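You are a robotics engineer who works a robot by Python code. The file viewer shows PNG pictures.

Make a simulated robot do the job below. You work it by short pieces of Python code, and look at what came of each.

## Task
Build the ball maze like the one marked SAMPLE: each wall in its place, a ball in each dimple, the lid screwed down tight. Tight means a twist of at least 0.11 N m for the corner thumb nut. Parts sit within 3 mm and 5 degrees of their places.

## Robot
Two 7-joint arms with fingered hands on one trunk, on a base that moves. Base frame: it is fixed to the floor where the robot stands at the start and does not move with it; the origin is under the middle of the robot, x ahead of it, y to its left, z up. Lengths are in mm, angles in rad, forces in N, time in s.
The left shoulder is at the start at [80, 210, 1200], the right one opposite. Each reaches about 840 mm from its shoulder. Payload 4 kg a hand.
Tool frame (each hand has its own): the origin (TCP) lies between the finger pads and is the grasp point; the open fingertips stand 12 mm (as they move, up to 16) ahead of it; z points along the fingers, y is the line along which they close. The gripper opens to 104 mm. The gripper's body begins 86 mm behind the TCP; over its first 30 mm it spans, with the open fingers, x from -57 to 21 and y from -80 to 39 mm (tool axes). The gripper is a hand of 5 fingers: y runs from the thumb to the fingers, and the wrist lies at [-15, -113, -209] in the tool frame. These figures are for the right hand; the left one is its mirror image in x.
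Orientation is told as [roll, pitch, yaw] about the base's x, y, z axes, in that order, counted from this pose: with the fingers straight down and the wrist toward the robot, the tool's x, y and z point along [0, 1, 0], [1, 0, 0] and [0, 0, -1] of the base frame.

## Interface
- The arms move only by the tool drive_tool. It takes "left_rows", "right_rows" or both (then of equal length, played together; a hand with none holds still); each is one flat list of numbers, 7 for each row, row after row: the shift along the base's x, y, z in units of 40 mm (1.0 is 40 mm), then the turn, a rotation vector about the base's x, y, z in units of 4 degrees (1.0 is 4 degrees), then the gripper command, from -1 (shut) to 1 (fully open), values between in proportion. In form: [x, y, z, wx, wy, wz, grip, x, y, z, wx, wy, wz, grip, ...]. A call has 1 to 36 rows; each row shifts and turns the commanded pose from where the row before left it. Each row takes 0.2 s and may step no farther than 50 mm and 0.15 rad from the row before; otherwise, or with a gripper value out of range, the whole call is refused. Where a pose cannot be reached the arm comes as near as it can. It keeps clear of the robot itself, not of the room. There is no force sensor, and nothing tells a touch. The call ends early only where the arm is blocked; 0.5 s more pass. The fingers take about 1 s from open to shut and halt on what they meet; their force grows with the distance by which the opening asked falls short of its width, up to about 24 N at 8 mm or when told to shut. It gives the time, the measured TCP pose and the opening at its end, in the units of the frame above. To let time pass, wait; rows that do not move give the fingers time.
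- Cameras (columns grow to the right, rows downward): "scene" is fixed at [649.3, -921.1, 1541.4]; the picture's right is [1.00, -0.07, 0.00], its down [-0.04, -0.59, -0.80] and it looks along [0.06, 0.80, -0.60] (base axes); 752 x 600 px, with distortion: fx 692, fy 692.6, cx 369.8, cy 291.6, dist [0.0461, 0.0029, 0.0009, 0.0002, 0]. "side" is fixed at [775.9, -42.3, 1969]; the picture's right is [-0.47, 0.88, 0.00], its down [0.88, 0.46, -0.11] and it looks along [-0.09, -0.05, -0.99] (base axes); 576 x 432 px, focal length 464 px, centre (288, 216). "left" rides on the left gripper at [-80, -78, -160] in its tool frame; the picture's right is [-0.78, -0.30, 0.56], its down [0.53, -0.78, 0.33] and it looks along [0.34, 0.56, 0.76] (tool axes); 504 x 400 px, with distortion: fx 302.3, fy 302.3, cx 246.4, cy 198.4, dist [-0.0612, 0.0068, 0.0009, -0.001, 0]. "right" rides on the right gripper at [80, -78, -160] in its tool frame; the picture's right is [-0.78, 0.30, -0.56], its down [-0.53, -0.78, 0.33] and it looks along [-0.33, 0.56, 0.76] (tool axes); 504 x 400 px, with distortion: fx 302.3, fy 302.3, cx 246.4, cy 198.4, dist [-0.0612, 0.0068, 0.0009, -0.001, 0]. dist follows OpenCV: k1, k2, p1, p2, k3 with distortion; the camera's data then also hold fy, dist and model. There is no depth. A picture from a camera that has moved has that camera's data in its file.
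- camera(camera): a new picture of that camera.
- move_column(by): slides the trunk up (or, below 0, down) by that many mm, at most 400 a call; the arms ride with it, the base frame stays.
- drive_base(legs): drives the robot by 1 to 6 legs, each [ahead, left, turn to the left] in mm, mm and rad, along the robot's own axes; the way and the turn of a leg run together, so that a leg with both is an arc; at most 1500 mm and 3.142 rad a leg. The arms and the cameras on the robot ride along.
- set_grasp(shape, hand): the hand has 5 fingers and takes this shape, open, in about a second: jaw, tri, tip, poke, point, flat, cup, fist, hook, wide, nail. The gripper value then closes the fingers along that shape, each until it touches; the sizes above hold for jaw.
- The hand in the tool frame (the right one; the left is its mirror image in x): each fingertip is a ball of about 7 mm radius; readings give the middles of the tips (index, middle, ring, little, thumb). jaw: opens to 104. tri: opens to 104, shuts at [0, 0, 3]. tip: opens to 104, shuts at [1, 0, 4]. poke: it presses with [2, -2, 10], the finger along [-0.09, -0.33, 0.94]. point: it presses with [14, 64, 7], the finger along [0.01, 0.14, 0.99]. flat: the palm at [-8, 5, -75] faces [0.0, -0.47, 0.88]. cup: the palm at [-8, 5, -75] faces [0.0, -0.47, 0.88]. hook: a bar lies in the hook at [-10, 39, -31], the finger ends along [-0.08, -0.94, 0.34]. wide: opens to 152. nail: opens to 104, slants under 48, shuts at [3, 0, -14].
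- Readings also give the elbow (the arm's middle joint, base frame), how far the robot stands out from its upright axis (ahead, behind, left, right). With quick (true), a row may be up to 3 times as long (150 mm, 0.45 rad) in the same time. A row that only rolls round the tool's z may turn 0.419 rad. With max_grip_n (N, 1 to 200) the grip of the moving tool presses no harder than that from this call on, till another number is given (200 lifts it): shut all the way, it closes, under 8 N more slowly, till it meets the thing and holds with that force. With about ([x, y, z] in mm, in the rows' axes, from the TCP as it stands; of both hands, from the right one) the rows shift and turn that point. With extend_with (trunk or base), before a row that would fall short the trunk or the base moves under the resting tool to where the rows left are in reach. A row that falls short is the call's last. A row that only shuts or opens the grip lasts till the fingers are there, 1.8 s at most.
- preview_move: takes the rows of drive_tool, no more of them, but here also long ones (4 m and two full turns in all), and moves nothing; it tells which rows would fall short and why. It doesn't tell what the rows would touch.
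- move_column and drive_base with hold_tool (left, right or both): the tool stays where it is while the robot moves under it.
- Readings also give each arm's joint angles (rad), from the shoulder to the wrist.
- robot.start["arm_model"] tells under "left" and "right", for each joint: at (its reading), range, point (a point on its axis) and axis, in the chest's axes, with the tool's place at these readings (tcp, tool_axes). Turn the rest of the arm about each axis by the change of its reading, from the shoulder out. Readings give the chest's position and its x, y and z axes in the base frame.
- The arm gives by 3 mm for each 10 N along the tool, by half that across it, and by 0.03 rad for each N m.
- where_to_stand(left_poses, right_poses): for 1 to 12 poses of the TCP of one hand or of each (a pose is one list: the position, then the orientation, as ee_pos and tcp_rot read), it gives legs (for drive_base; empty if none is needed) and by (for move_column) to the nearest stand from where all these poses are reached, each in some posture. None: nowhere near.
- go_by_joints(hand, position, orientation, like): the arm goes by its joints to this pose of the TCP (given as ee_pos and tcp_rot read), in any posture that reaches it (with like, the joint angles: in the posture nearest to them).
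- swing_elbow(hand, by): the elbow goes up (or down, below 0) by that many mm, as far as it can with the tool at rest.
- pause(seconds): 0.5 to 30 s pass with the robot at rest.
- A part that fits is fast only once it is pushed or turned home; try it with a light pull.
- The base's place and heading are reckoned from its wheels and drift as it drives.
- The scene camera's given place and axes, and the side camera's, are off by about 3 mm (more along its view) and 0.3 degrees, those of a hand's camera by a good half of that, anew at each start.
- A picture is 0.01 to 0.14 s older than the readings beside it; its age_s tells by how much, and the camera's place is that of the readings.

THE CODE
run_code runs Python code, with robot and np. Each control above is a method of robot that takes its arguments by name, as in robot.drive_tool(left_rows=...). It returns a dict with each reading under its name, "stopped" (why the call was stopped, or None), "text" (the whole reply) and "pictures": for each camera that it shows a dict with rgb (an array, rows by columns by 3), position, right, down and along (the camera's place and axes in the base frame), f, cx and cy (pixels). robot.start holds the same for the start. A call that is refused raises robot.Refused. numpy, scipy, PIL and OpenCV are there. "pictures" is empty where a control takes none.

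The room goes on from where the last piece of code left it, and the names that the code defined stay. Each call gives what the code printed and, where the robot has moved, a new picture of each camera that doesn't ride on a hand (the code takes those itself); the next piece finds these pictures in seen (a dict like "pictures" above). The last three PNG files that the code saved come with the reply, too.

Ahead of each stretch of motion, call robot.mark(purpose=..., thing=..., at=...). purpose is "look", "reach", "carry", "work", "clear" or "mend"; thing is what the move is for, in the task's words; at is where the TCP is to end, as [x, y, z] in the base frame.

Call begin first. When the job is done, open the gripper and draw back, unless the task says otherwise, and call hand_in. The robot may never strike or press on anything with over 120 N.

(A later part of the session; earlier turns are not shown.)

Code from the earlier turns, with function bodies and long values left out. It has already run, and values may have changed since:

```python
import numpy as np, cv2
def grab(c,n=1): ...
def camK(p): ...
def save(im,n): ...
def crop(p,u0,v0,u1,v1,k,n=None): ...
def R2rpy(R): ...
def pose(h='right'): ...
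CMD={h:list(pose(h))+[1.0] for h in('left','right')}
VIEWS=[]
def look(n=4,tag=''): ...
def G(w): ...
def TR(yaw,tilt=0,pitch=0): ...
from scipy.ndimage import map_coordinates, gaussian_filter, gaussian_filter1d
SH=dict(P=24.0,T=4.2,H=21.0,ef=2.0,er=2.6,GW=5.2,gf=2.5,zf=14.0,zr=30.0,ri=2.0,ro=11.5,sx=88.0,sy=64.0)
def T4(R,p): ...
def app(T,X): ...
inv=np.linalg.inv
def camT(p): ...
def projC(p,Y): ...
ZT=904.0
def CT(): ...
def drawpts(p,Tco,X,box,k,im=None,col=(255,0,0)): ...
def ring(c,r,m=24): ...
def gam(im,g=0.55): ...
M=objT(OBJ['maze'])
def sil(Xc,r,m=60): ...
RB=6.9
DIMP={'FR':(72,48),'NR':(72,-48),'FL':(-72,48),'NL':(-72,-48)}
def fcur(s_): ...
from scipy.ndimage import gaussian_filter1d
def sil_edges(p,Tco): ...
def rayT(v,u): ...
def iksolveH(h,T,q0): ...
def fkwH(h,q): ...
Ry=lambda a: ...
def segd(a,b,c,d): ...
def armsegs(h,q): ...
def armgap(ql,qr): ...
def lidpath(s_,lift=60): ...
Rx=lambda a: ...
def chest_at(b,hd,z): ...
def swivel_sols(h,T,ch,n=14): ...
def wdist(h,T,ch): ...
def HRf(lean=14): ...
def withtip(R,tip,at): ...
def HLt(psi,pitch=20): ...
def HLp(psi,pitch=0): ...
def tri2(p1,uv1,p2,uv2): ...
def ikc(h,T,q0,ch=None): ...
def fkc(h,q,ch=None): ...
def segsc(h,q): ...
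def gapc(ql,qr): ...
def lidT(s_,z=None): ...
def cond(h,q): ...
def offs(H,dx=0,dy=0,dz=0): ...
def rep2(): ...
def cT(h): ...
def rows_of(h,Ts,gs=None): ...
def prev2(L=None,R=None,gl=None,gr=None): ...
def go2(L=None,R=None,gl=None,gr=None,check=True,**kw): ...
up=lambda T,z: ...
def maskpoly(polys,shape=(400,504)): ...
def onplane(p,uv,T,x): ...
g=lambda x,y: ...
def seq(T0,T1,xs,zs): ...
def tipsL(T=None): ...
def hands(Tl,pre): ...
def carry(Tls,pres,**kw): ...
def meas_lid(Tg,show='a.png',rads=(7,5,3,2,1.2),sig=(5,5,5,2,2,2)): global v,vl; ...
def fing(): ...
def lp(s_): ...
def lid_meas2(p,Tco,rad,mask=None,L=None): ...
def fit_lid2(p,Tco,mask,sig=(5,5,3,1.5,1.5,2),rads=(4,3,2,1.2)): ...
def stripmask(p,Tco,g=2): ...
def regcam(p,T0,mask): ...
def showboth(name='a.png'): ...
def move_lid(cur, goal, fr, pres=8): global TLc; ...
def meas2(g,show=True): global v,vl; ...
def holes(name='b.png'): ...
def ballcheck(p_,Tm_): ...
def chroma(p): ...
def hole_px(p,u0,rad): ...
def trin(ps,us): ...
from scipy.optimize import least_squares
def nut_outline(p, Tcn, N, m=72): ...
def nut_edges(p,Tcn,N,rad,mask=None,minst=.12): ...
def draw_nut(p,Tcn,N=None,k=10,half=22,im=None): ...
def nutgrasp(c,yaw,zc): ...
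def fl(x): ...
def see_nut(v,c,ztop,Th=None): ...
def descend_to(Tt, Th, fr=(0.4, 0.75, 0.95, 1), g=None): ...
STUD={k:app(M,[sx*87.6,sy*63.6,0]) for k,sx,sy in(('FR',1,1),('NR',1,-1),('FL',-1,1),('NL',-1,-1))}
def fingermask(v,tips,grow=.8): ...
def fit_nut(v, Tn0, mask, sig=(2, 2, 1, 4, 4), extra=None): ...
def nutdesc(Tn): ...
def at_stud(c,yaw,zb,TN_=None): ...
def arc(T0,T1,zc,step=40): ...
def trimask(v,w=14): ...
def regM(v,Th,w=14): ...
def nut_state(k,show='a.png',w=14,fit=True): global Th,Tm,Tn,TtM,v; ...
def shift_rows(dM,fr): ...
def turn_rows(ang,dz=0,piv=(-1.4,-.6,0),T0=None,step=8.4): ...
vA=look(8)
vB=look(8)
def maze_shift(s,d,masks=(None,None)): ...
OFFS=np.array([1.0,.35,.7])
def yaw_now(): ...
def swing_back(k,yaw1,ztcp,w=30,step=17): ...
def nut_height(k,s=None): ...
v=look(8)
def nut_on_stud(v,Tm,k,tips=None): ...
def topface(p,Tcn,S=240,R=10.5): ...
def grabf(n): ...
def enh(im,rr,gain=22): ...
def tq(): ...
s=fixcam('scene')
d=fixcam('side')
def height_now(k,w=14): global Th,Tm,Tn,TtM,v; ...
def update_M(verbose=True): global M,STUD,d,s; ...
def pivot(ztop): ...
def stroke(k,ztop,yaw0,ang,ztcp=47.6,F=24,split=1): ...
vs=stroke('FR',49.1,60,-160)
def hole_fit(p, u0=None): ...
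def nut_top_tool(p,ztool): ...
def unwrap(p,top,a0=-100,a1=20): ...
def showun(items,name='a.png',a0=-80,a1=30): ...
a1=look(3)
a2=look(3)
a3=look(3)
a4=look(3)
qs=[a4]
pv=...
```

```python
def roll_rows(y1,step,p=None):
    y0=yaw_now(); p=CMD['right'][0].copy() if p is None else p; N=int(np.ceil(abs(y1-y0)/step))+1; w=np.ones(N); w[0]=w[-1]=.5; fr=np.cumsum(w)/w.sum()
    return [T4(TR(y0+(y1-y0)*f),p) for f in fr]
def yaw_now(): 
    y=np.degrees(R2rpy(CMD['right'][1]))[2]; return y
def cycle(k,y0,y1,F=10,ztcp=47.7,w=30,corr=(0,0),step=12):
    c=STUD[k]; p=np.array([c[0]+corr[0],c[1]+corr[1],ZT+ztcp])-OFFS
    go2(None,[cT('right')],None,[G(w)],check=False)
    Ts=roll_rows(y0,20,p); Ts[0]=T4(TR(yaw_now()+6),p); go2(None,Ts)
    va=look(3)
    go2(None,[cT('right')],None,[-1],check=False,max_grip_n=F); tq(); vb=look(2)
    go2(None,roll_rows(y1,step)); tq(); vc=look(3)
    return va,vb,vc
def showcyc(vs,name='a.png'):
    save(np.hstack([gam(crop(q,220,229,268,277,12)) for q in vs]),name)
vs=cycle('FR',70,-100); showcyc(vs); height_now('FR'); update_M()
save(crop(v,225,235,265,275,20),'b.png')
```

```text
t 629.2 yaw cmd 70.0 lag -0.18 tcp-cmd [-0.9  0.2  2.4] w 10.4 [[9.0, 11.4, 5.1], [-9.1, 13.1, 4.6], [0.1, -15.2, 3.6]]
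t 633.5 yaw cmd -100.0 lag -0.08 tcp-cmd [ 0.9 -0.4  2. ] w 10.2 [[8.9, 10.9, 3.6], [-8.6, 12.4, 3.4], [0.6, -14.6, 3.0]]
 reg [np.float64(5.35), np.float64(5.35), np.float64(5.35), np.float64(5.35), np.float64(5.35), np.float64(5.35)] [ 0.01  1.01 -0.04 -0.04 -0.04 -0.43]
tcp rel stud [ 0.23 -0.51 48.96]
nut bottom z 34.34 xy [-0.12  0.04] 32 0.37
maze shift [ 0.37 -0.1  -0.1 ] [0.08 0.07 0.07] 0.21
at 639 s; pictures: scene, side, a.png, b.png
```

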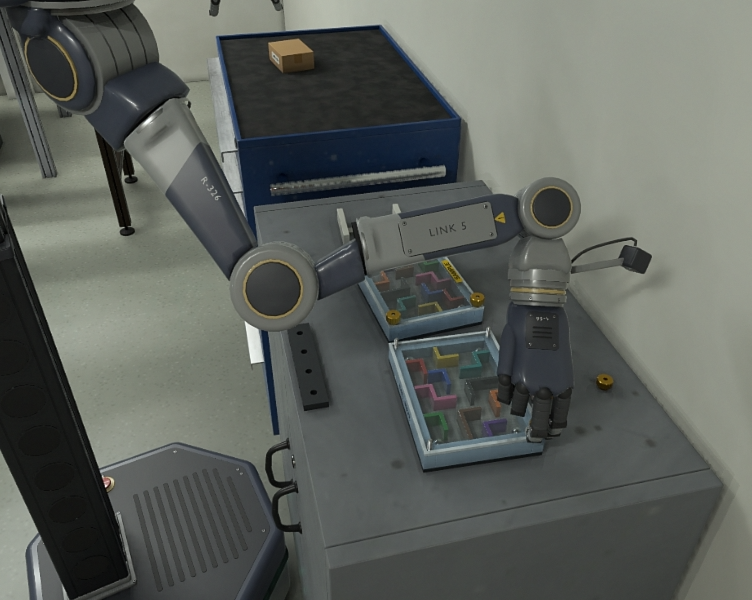

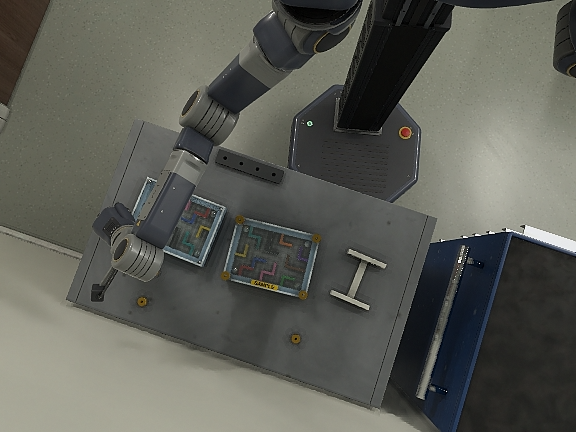

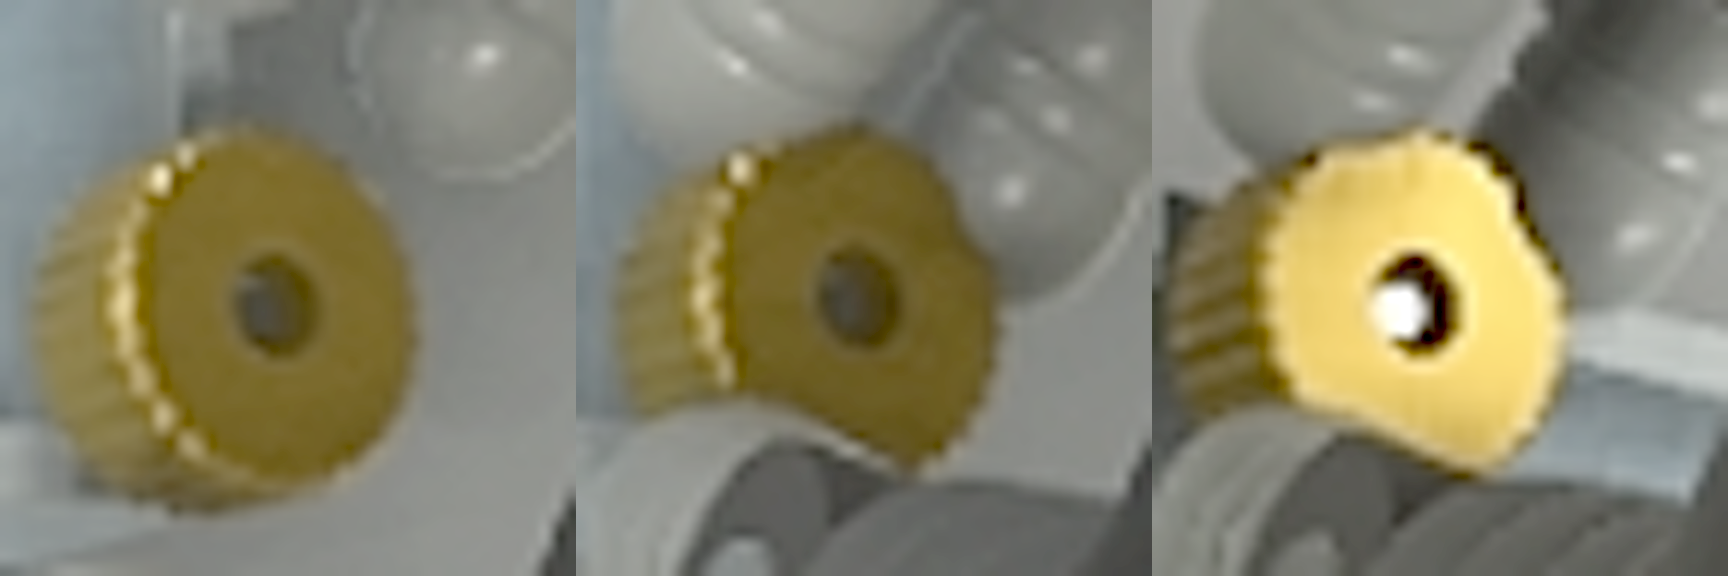

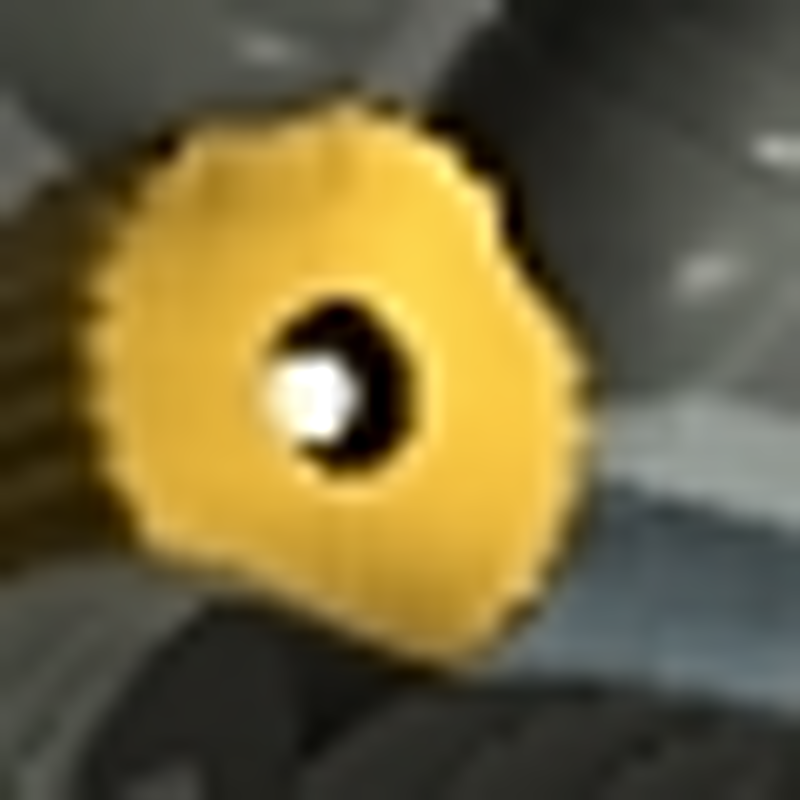

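```python
def regrip(k,y0,F,ztcp=46.5,w=30,corr=(0,0)):
    c=STUD[k]; p=np.array([c[0]+corr[0],c[1]+corr[1],ZT+ztcp])-OFFS
    go2(None,[cT('right')],None,[G(w)],check=False)
    Ts=roll_rows(y0,20,p); Ts[0]=T4(TR(yaw_now()+6),p); go2(None,Ts)
    va=look(3)
    go2(None,[cT('right')],None,[-1],check=False,max_grip_n=F); tq(); return va
def phase(p,zt=-.4):
    top=nut_top_tool(p,zt); A,im=unwrap(p,top,-55,-5); pr=np.log(im[8:30]+10).mean(0); pr=pr-gaussian_filter1d(pr,24,mode='nearest'); w=np.hanning(len(A))
    z=(pr*w*np.exp(-1j*np.radians(A)*27)).sum()/w.sum(); ph=-np.degrees(np.angle(z))/27
    yaw=np.degrees(R2rpy(p['R']))[2]; print('  knurl phase in hand %.1f  in room %.1f  amp %.3f'%(ph%13.33,(ph-yaw)%13.33,abs(z)),top.round(2)); return ph
for q in (a2,a4,qs[1],qs[2]): phase(q)
va=regrip('FR',70,24); phase(va); qs=[look(2)]; phase(qs[-1])
for y1 in (20,-30,-80):
    go2(None,roll_rows(y1,10)); tq(); qs.append(look(2)); phase(qs[-1])
for y1 in (-85,-90):
    go2(None,roll_rows(y1,5)); tq(); qs.append(look(2)); phase(qs[-1])
save(np.vstack([np.hstack([gam(crop(q,215,225,275,285,10)) for q in qs[i:i+3]]) for i in(0,3)]),'a.png')
update_M()
```

```text
knurl phase in hand 10.3  in room 4.0  amp 0.071 [ 2.07 -0.6  -0.4 ]
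  knurl phase in hand 4.0  in room 3.3  amp 0.064 [ 1.39 -0.55 -0.4 ]
  knurl phase in hand 8.0  in room 12.5  amp 0.079 [ 1.73 -0.67 -0.4 ]
  knurl phase in hand 8.7  in room 4.7  amp 0.092 [ 1.72 -0.59 -0.4 ]
t 647.4 yaw cmd 70.0 lag -0.2 tcp-cmd [ 0.8 -0.2  2. ] w 12.4 [[9.6, 10.7, 3.8], [-8.7, 11.5, 3.6], [-0.4, -15.6, 1.9]]
  knurl phase in hand 0.4  in room 10.4  amp 0.015 [ 0.14 -0.88 -0.4 ]
  knurl phase in hand 0.1  in room 10.3  amp 0.019 [ 0.4  -0.43 -0.4 ]
t 650.2 yaw cmd 20.0 lag 0.26 tcp-cmd [ 0.7 -0.6  2.1] w 9.7 [[9.6, 10.7, 3.8], [-10.4, 11.2, 2.6], [-0.8, -14.1, 2.7]]
  knurl phase in hand 0.8  in room 7.3  amp 0.009 [ 0.32 -0.28 -0.4 ]
t 652.6 yaw cmd -30.0 lag -0.24 tcp-cmd [0.6 0.2 3.1] w 10.7 [[7.5, 12.2, 3.4], [-9.6, 10.7, 2.2], [0.1, -13.1, 1.7]]
  knurl phase in hand 8.6  in room 12.2  amp 0.012 [ 0.52 -0.49 -0.4 ]
t 654.8 yaw cmd -80.0 lag -0.11 tcp-cmd [0.1 0.  1.4] w 10.2 [[10.7, 11.4, 4.1], [-8.6, 11.3, 3.8], [-0.8, -13.7, 2.4]]
  knurl phase in hand 10.2  in room 10.4  amp 0.063 [ 0.73 -0.04 -0.4 ]
t 656.9 yaw cmd -85.0 lag -0.04 tcp-cmd [-0.4 -1.2  1.2] w 10.9 [[7.0, 12.2, 4.0], [-9.2, 11.6, 2.7], [2.9, -13.7, 2.2]]
  knurl phase in hand 13.3  in room 5.0  amp 0.080 [ 1.24 -0.92 -0.4 ]
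t 658.5 yaw cmd -90.0 lag -0.07 tcp-cmd [ 0.6 -1.1  2.4] w 11.5 [[7.2, 11.4, 3.8], [-9.1, 11.5, 4.7], [-2.7, -13.8, 2.0]]
  knurl phase in hand 1.7  in room 11.8  amp 0.063 [-0.18 -0.67 -0.4 ]
maze shift [ 0.33 -0.22 -0.19] [0.08 0.07 0.07] 0.22
at 663 s; pictures: scene, side, a.png
```

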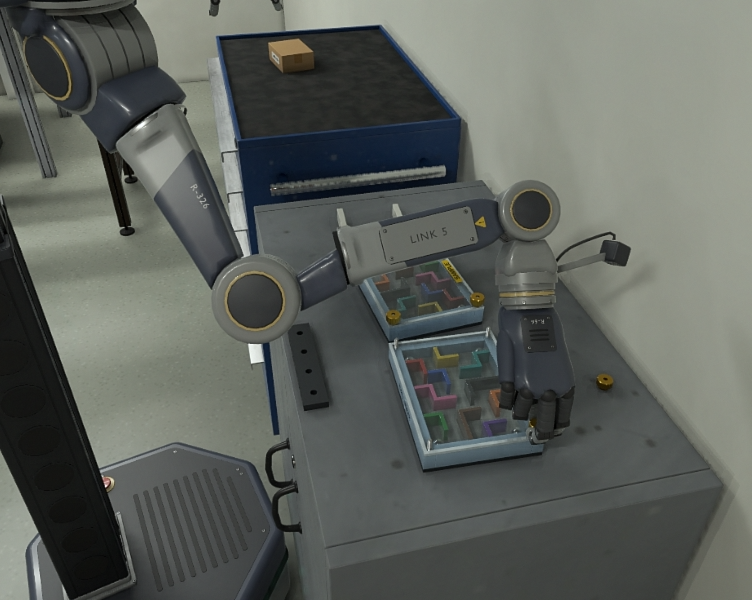

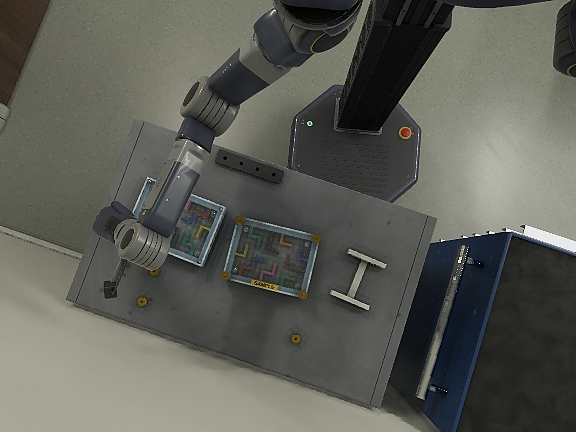

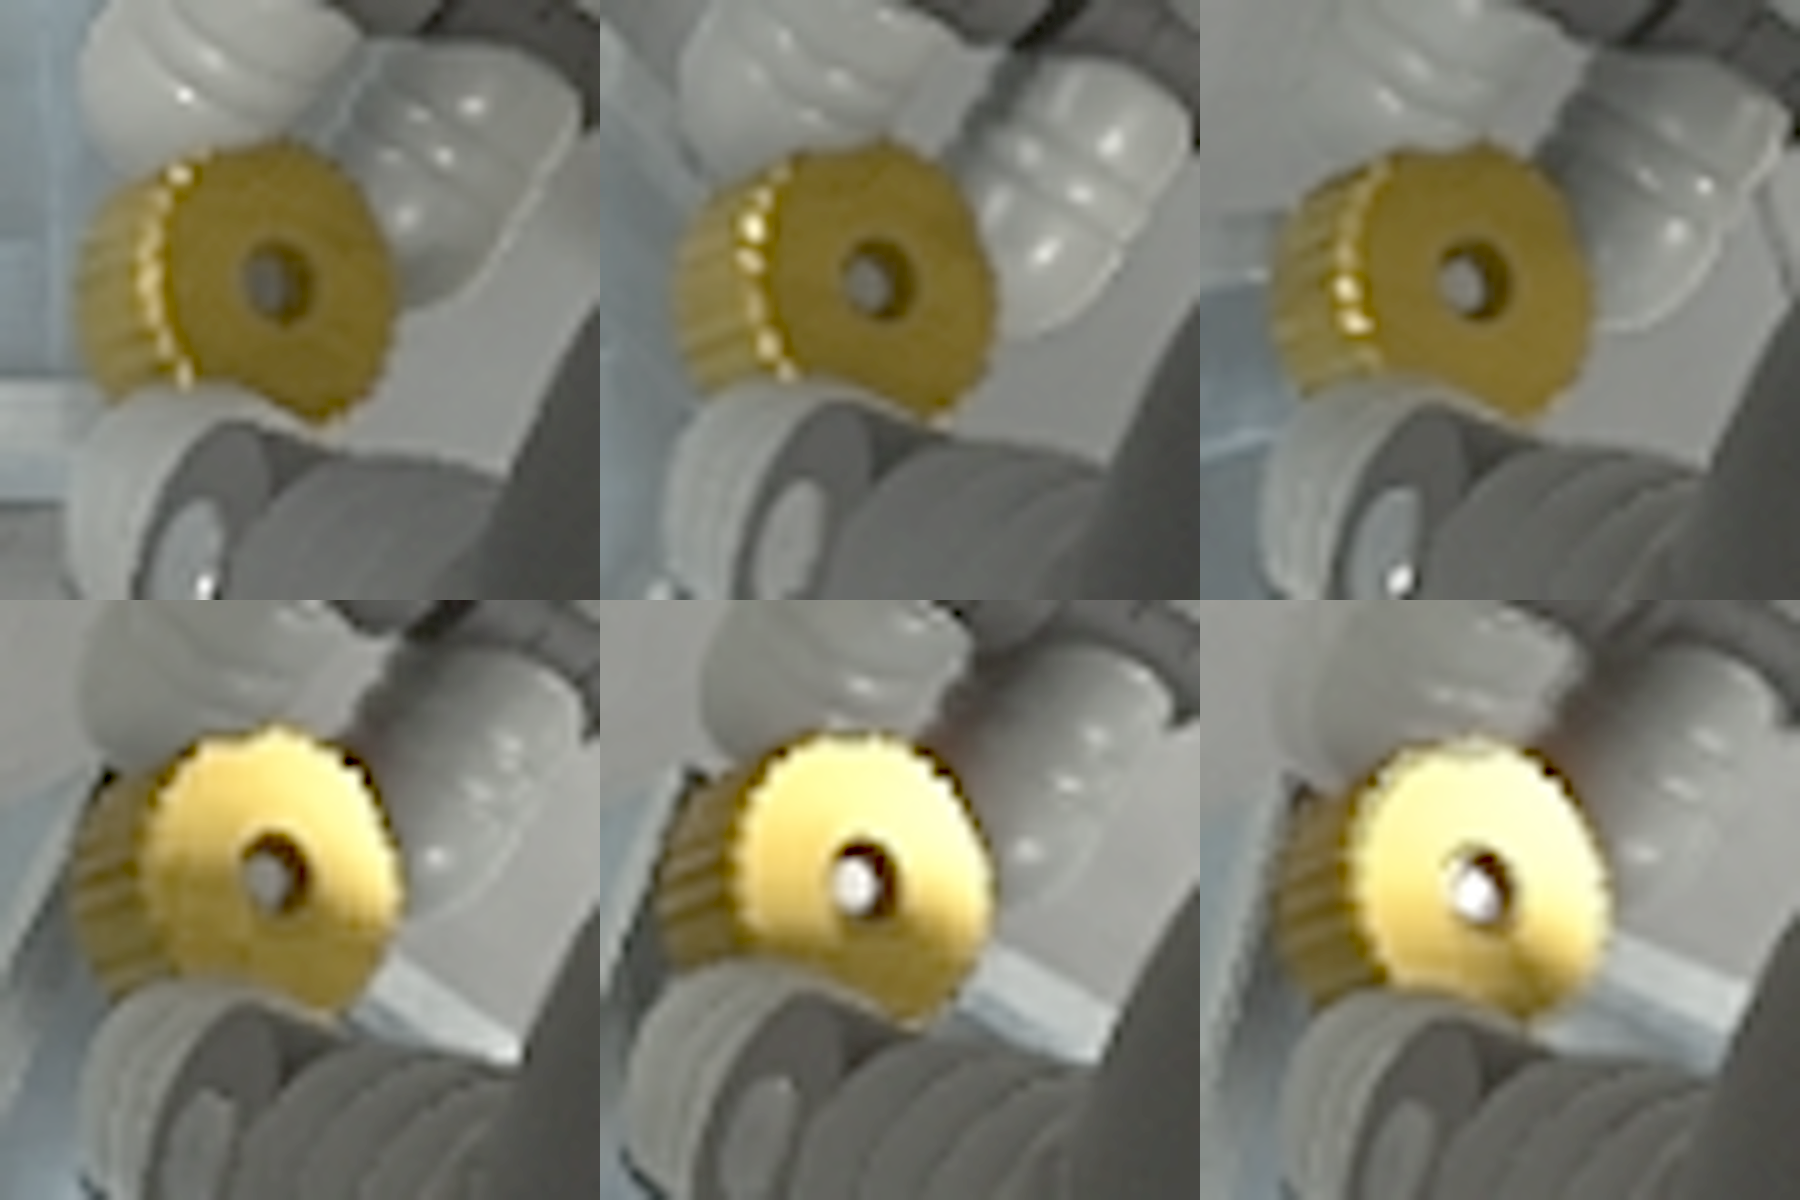

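```python
fr=[]
for i in range(10):
    p_=grab('right',1); p_['R']=pose()[1]; fr.append(p_); phase(p_)
save(np.vstack([np.hstack([gam(crop(q,215,228,270,283,7)) for q in fr[i:i+5]]) for i in(0,5)]),'a.png')
```

```text
knurl phase in hand 5.3  in room 2.1  amp 0.062 [ 0.62 -0.86 -0.4 ]
  knurl phase in hand 2.7  in room 12.8  amp 0.063 [ 0.27 -0.61 -0.4 ]
  knurl phase in hand 2.7  in room 12.8  amp 0.057 [ 0.34 -0.7  -0.4 ]
  knurl phase in hand 3.3  in room 0.0  amp 0.053 [ 0.31 -0.79 -0.4 ]
  knurl phase in hand 0.2  in room 10.2  amp 0.074 [ 0.61 -0.38 -0.4 ]
  knurl phase in hand 7.8  in room 4.6  amp 0.079 [-0.81 -0.92 -0.4 ]
  knurl phase in hand 10.3  in room 7.0  amp 0.061 [-0.55 -1.04 -0.4 ]
  knurl phase in hand 9.2  in room 6.0  amp 0.074 [-0.16 -0.45 -0.4 ]
  knurl phase in hand 7.5  in room 4.2  amp 0.056 [-0.03 -0.78 -0.4 ]
  knurl phase in hand 8.3  in room 5.0  amp 0.058 [-0.1  -1.05 -0.4 ]
at 667 s; pictures: a.png
```

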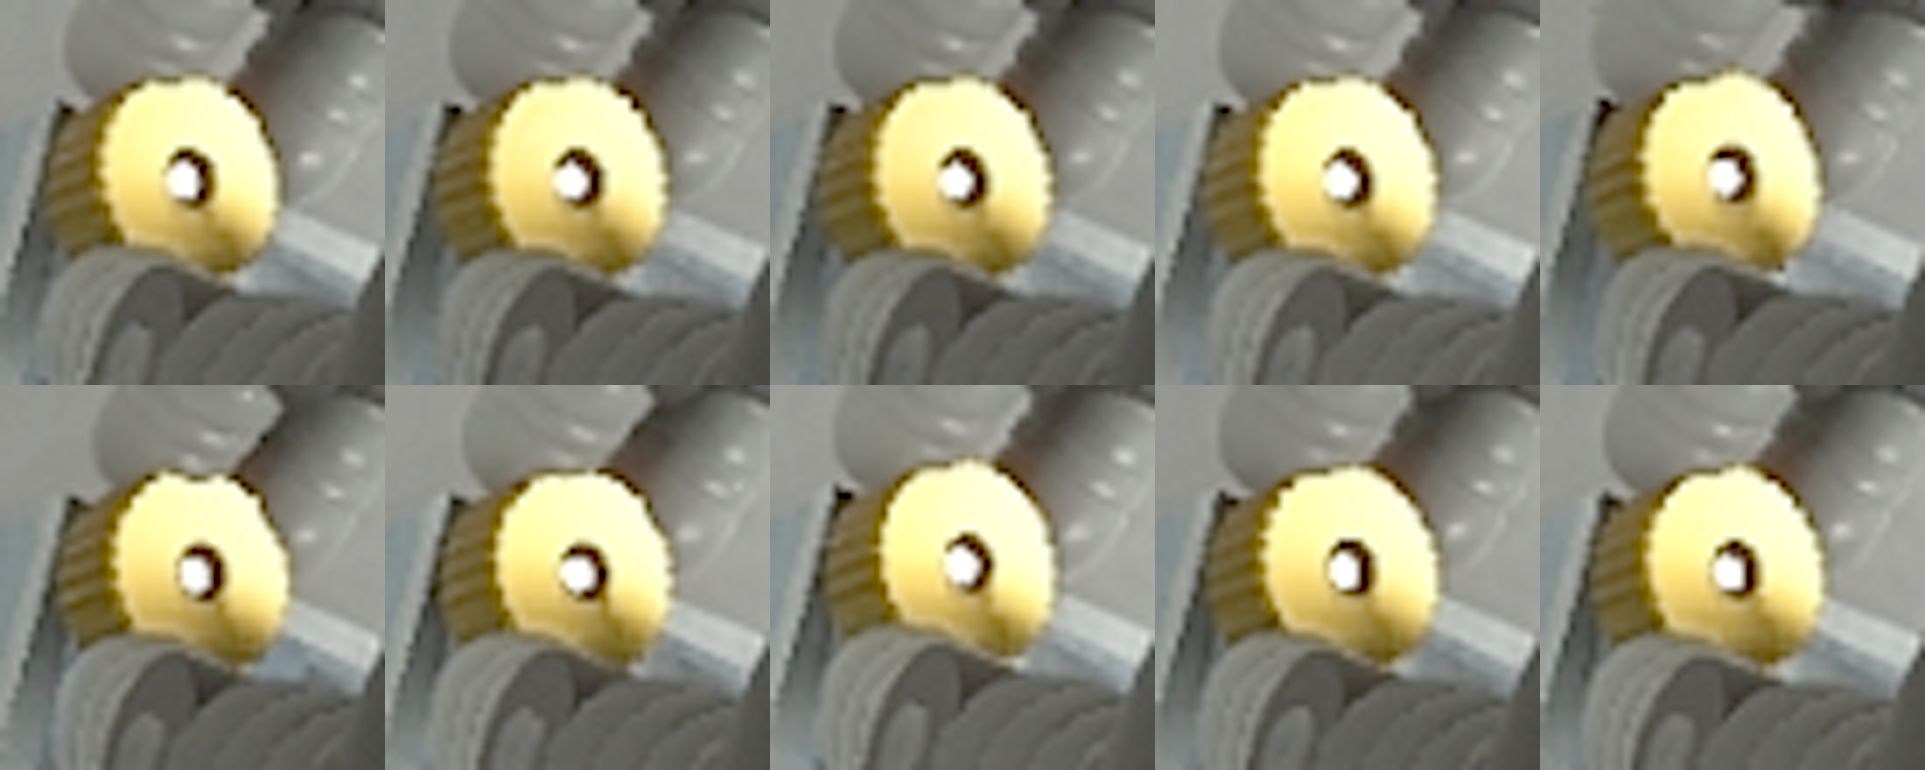

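```python
va=regrip('FR',70,10); phase(va); qs=[look(2)]; phase(qs[-1])
for y1 in (-85,-90,-95,-100):
    go2(None,roll_rows(y1,12 if y1==-85 else 5)); tq(); qs.append(look(2)); phase(qs[-1])
qs.append(look(2)); phase(qs[-1])
save(np.vstack([np.hstack([gam(crop(q,215,225,275,285,10)) for q in qs[i:i+3]]) for i in(0,3)]),'a.png')
update_M()
def balls_fixed(name='b.png'):
    ims=[]
    for p_,hf,k_ in((d,9,20),(s,12,15)):
        row=[]
        for kk,(x_,y_) in DIMP.items():
            Xc=app(inv(camT(p_))@M,[x_,y_,SH['zf']+RB-1.2]); u=projC(p_,Xc); u0,v0_=int(u[0]-hf),int(u[1]-hf); row.append(drawpts(p_,np.eye(4),sil(Xc,RB,24),(u0,v0_,u0+2*hf,v0_+2*hf),k_))
        ims.append(np.hstack(row))
    save(gam(np.vstack(ims)),name)
balls_fixed()
```

```text
t 675.2 yaw cmd 70.0 lag -0.22 tcp-cmd [ 0.3 -0.7  2. ] w 12.1 [[9.1, 11.9, 3.3], [-9.0, 10.6, 3.7], [-0.2, -14.8, 3.0]]
  knurl phase in hand 12.8  in room 9.4  amp 0.008 [ 0.41 -1.74 -0.4 ]
  knurl phase in hand 0.2  in room 10.5  amp 0.023 [ 0.43 -1.7  -0.4 ]
t 679.4 yaw cmd -85.0 lag 0.07 tcp-cmd [-0.4 -2.4  1.9] w 11.7 [[9.1, 11.9, 3.3], [-9.0, 10.6, 3.7], [0.0, -15.1, 1.9]]
  knurl phase in hand 6.9  in room 11.9  amp 0.071 [ 0.68 -1.42 -0.4 ]
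t 680.9 yaw cmd -90.0 lag 0.15 tcp-cmd [-1.  -1.9  1.5] w 11.8 [[9.1, 11.9, 3.3], [-9.0, 10.6, 3.7], [0.0, -15.1, 1.9]]
  knurl phase in hand 10.1  in room 6.7  amp 0.087 [ 0.66 -1.29 -0.4 ]
t 682.4 yaw cmd -95.0 lag 0.13 tcp-cmd [-0.5 -1.3  1.9] w 11.8 [[9.1, 11.9, 3.3], [-9.0, 10.6, 3.7], [0.7, -15.0, 3.0]]
  knurl phase in hand 9.5  in room 11.0  amp 0.090 [ 0.82 -1.36 -0.4 ]
t 683.9 yaw cmd -100.0 lag 0.18 tcp-cmd [-1.2 -0.9  2.3] w 11.7 [[9.1, 11.9, 3.3], [-8.1, 11.4, 5.1], [0.7, -15.0, 3.0]]
  knurl phase in hand 8.2  in room 1.3  amp 0.075 [ 0.98 -1.49 -0.4 ]
  knurl phase in hand 8.8  in room 1.9  amp 0.077 [ 1.11 -1.57 -0.4 ]
maze shift [ 0.2  -0.33 -0.28] [0.08 0.07 0.07] 0.22
at 689 s; pictures: scene, side, a.png, b.png
```

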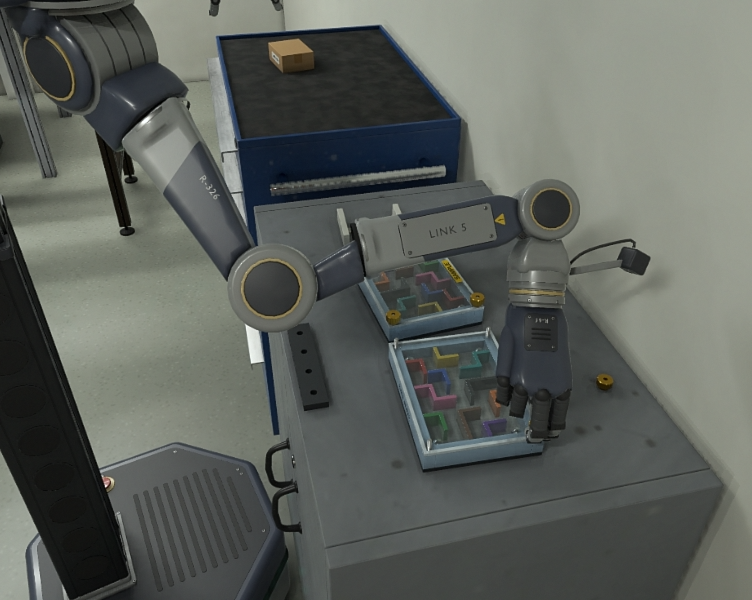

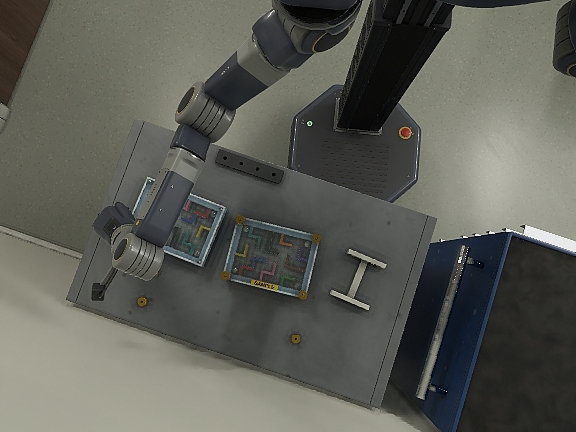

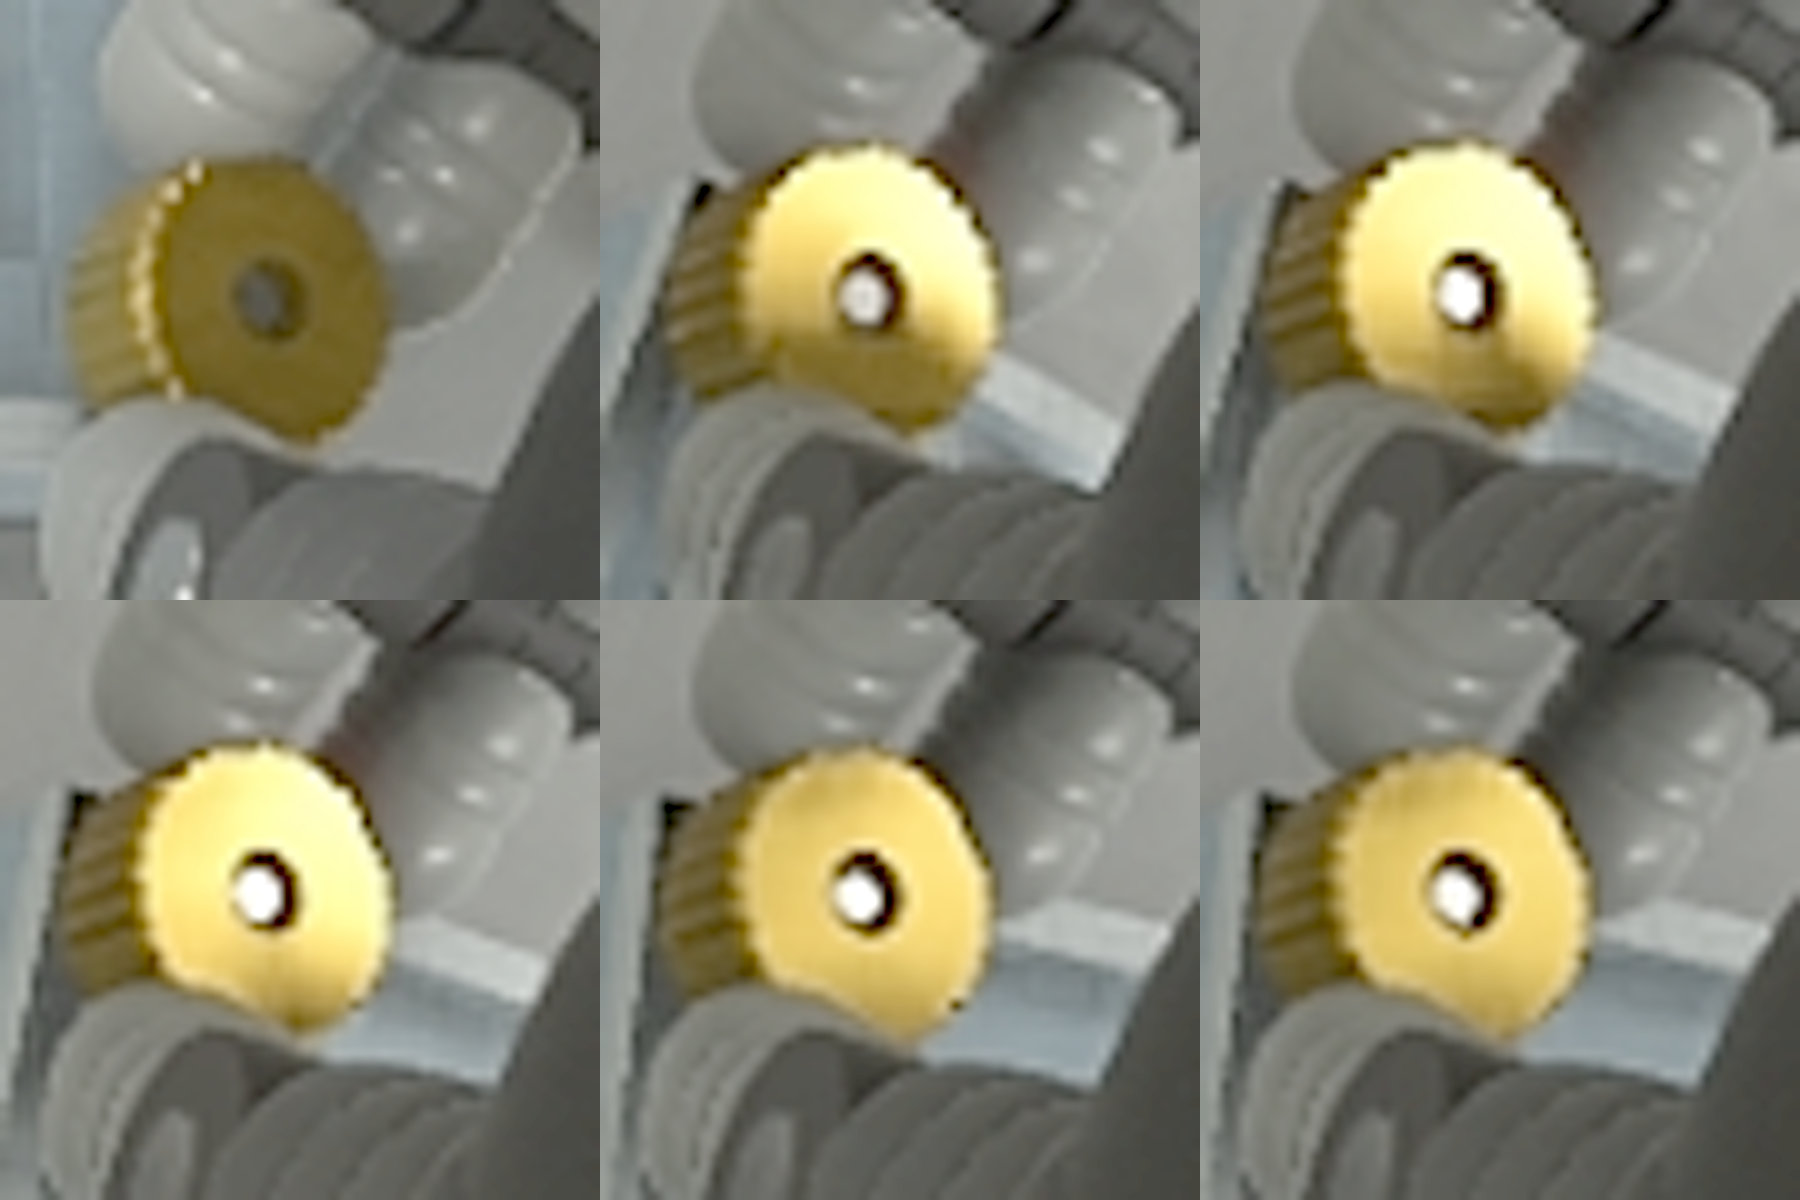

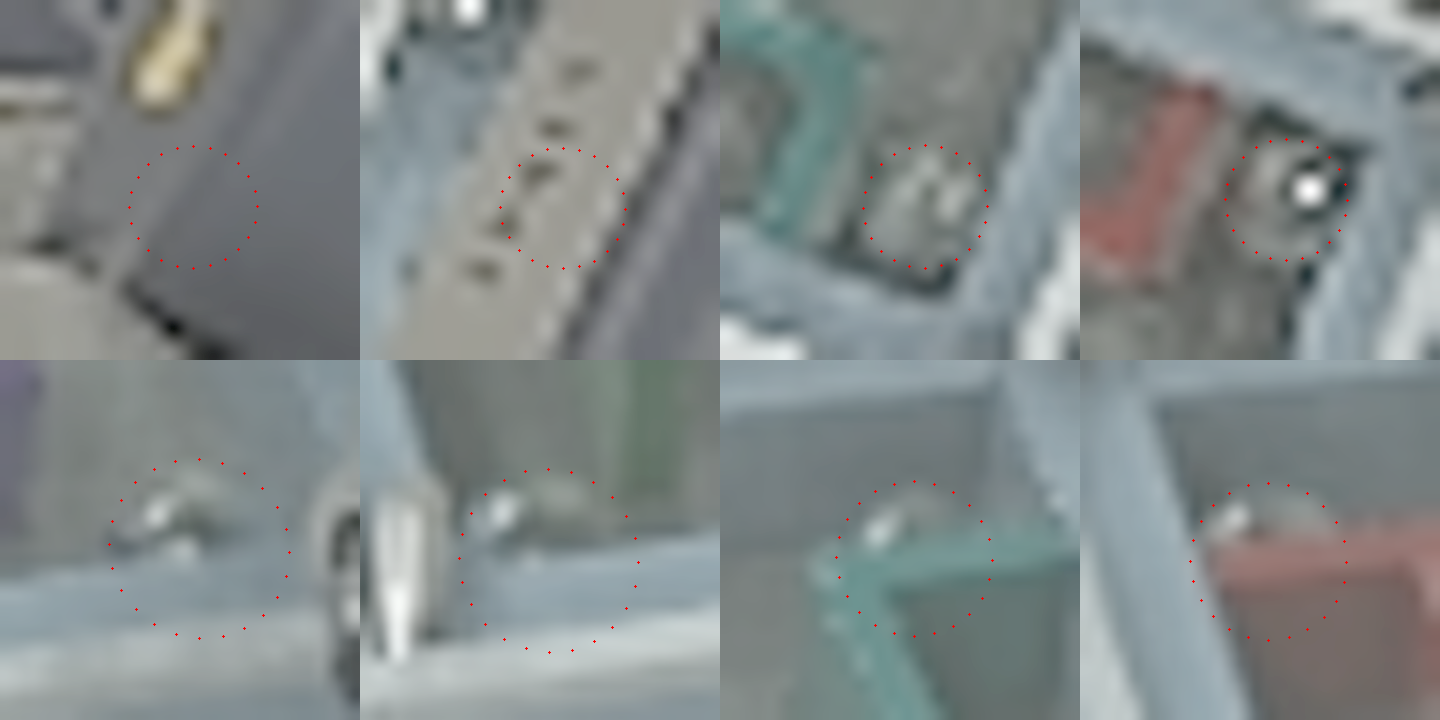

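```python
va=regrip('FR',70,16); phase(va); qs=[look(2)]; phase(qs[-1])
for y1 in (-85,-90,-95,-100):
    go2(None,roll_rows(y1,12 if y1==-85 else 5)); tq(); qs.append(look(2)); phase(qs[-1])
qs.append(look(2)); phase(qs[-1])
save(np.vstack([np.hstack([gam(crop(q,215,225,275,285,10)) for q in qs[i:i+3]]) for i in(0,3)]),'a.png')
update_M()
```

```text
t 697.4 yaw cmd 70.0 lag -0.12 tcp-cmd [ 1.  -0.3  2.1] w 11.5 [[9.3, 10.8, 5.1], [-8.7, 11.5, 4.5], [-0.3, -14.6, 3.3]]
  knurl phase in hand 10.7  in room 7.3  amp 0.019 [ 0.28 -1.3  -0.4 ]
  knurl phase in hand 11.6  in room 8.4  amp 0.013 [ 0.88 -1.66 -0.4 ]
t 701.6 yaw cmd -85.0 lag -0.17 tcp-cmd [ 0.5 -0.9  0.9] w 9.9 [[9.3, 10.1, 4.1], [-8.9, 10.0, 4.3], [-0.4, -15.5, 3.4]]
  knurl phase in hand 6.6  in room 11.7  amp 0.059 [ 0.86 -1.67 -0.4 ]
t 703.3 yaw cmd -90.0 lag 0.04 tcp-cmd [ 0.3 -1.1  1.7] w 9.9 [[9.3, 10.9, 3.5], [-8.9, 10.0, 4.3], [-0.5, -14.8, 2.5]]
  knurl phase in hand 9.2  in room 5.9  amp 0.068 [ 1.16 -1.8  -0.4 ]
t 704.8 yaw cmd -95.0 lag -0.04 tcp-cmd [-0.1 -0.2  1.2] w 9.9 [[9.8, 11.0, 5.1], [-8.9, 10.0, 4.3], [-0.5, -14.8, 2.5]]
  knurl phase in hand 8.8  in room 10.5  amp 0.085 [ 1.1  -1.35 -0.4 ]
t 706.1 yaw cmd -100.0 lag 0.26 tcp-cmd [ 0.4 -0.9  2.4] w 10.0 [[9.8, 11.0, 5.1], [-7.9, 10.3, 3.7], [-0.6, -15.6, 1.9]]
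  knurl phase in hand 5.3  in room 11.7  amp 0.068 [ 1.15 -1.33 -0.4 ]
  knurl phase in hand 6.1  in room 12.5  amp 0.069 [ 1.25 -1.27 -0.4 ]
maze shift [ 0.29 -0.02 -0.15] [0.09 0.08 0.08] 0.24
at 711 s; pictures: scene, side, a.png
```

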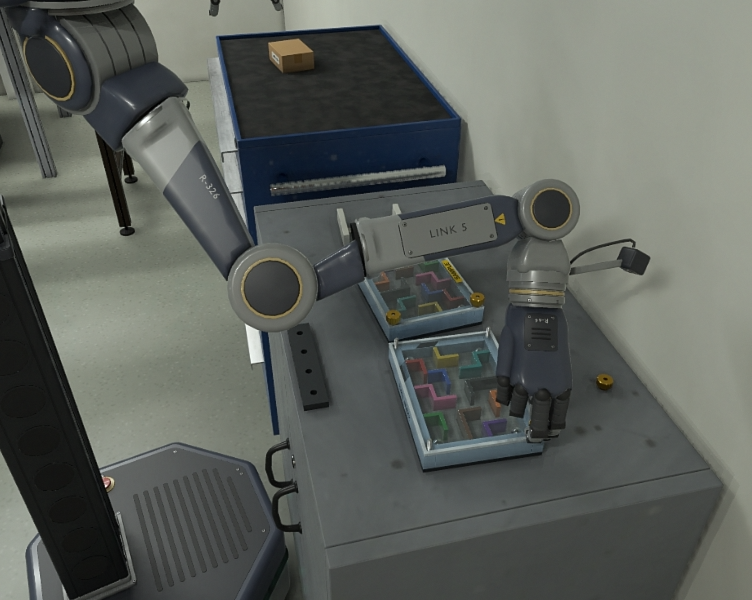

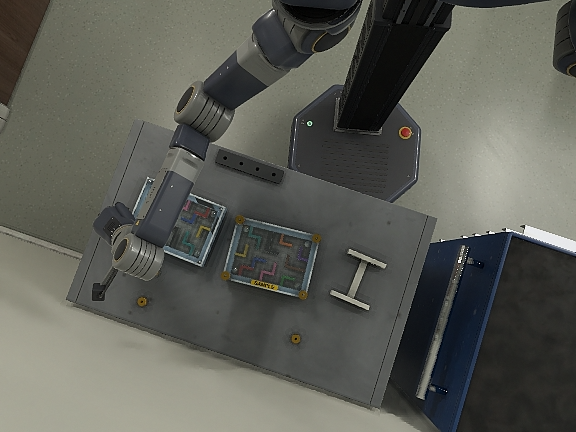

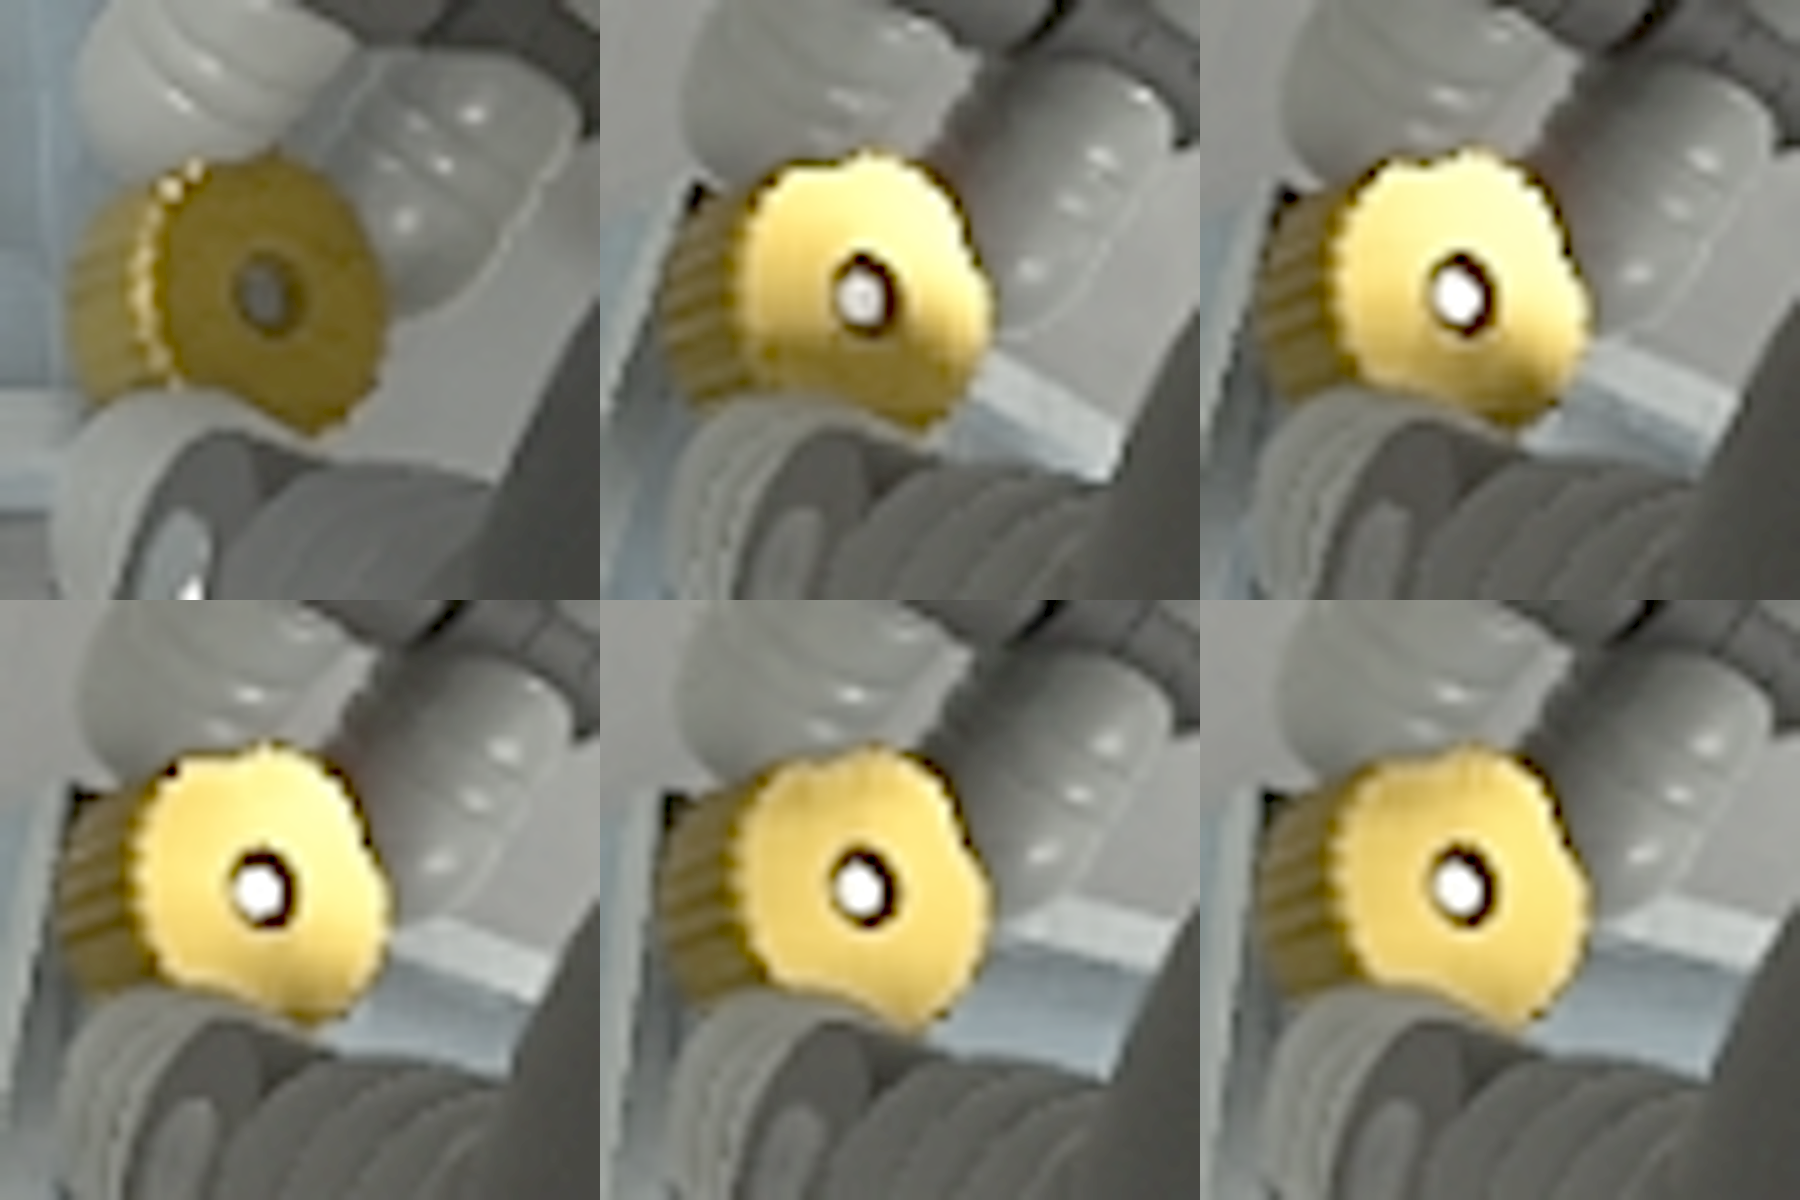

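```python
def stud_depth(p,zt=-.4,show=False,rs_=None):
    c0=hole_fit(p); hw=7; u0,v0_=int(round(c0[0]))-hw,int(round(c0[1]))-hw; im=p['rgb'][v0_:v0_+2*hw+1,u0:u0+2*hw+1].astype(float); K=6
    gy,gx=np.mgrid[:(2*hw+1)*K,:(2*hw+1)*K]; gx=(gx+.5)/K-.5+u0; gy=(gy+.5)/K-.5+v0_
    top=nut_top_tool(p,zt); Tc=inv(CT()); J=np.array([projC(p,app(Tc,top+e))-projC(p,app(Tc,top)) for e in np.eye(3)]).T; Ji=np.linalg.inv(J[:,:2])
    yy,xx=np.mgrid[:2*hw+1,:2*hw+1]; W=np.hypot(xx+u0-c0[0],yy+v0_-c0[1])<6.3
    def basis(x):
        def disc(c,r):
            dx,dy=gx-c[0],gy-c[1]; rr=np.hypot(Ji[0,0]*dx+Ji[0,1]*dy,Ji[1,0]*dx+Ji[1,1]*dy); return np.clip((r-rr)/.11+.5,0,1)
        h=disc(x[:2],x[3]); st=disc(x[:2]+J[:,2]*x[2],x[4])*h
        out=[]
        for m in(h-st,st):
            m=m.reshape(2*hw+1,K,2*hw+1,K).mean((1,3)); a=gaussian_filter(m,abs(x[5])+.05); out.append(a+x[6]*(a-gaussian_filter(a,1.2)))
        bg=1-out[0]-out[1]; return np.stack([bg,bg*(xx-hw)/7,bg*(yy-hw)/7,out[0],out[1]],-1)
    def f(x):
        B=basis(x)[W]; co=np.linalg.lstsq(B,im[W],rcond=None)[0]; return np.r_[(B@co-im[W]).ravel(),(x[3]-2.6)*150,(x[4]-(rs_ or 1.7))*(2000 if rs_ else 30),(x[5]-.45)*100,(x[6]-.6)*30]
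    r=min((least_squares(f,np.r_[c0,D0,2.6,1.7,.45,.6],x_scale=[1,1,1,.3,.3,.3,1],diff_step=None) for D0 in(1,2.5)),key=lambda r:r.cost)
    return r.x,np.sqrt(2*r.cost/W.sum()/3)
for i,q in enumerate(VIEWS):
    if i>=236 and 'R' in q:
        y=np.degrees(R2rpy(q['R']))[2]
        if y<-75 and y>-112:
            x,e=stud_depth(q); print(i,round(y),'D %.2f rh %.2f rs %.2f'%tuple(x[2:5]),round(e,1))
```

```text
244 -100 D 2.52 rh 2.70 rs 1.38 8.3
245 -100 D 2.70 rh 2.74 rs 1.36 9.7
249 -100 D 2.41 rh 2.75 rs 1.49 12.7
250 -100 D 2.70 rh 2.81 rs 1.61 12.4
252 -100 D 2.23 rh 2.74 rs 1.43 13.1
253 -100 D 2.05 rh 2.77 rs 1.44 13.2
254 -100 D 2.32 rh 2.76 rs 1.56 16.1
255 -100 D 2.31 rh 2.76 rs 1.56 15.7
256 -106 D 2.19 rh 2.74 rs 1.44 7.3
257 -106 D 2.18 rh 2.74 rs 1.44 7.5
258 -111 D 2.52 rh 2.66 rs 1.96 5.8
263 -100 D 1.81 rh 2.74 rs 1.53 12.6
264 -100 D 1.80 rh 2.72 rs 1.50 13.7
269 -80 D 1.53 rh 2.92 rs 1.65 11.7
270 -85 D 1.31 rh 2.80 rs 1.56 20.2
271 -90 D 0.62 rh 2.42 rs 1.83 23.5
274 -85 D 1.01 rh 2.80 rs 1.60 16.3
275 -90 D 1.17 rh 2.73 rs 1.61 21.9
276 -95 D 1.13 rh 2.70 rs 1.69 14.3
277 -100 D 1.28 rh 2.71 rs 1.56 15.6
278 -100 D 1.14 rh 2.75 rs 1.60 15.0
281 -85 D 0.91 rh 2.77 rs 1.60 18.6
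282 -90 D 0.76 rh 2.76 rs 1.61 19.5
283 -95 D 0.80 rh 2.69 rs 1.64 17.6
284 -100 D 0.79 rh 2.72 rs 1.57 14.2
285 -100 D 0.76 rh 2.73 rs 1.62 15.6
at 711 s; pictures: none, as the robot has not moved
```

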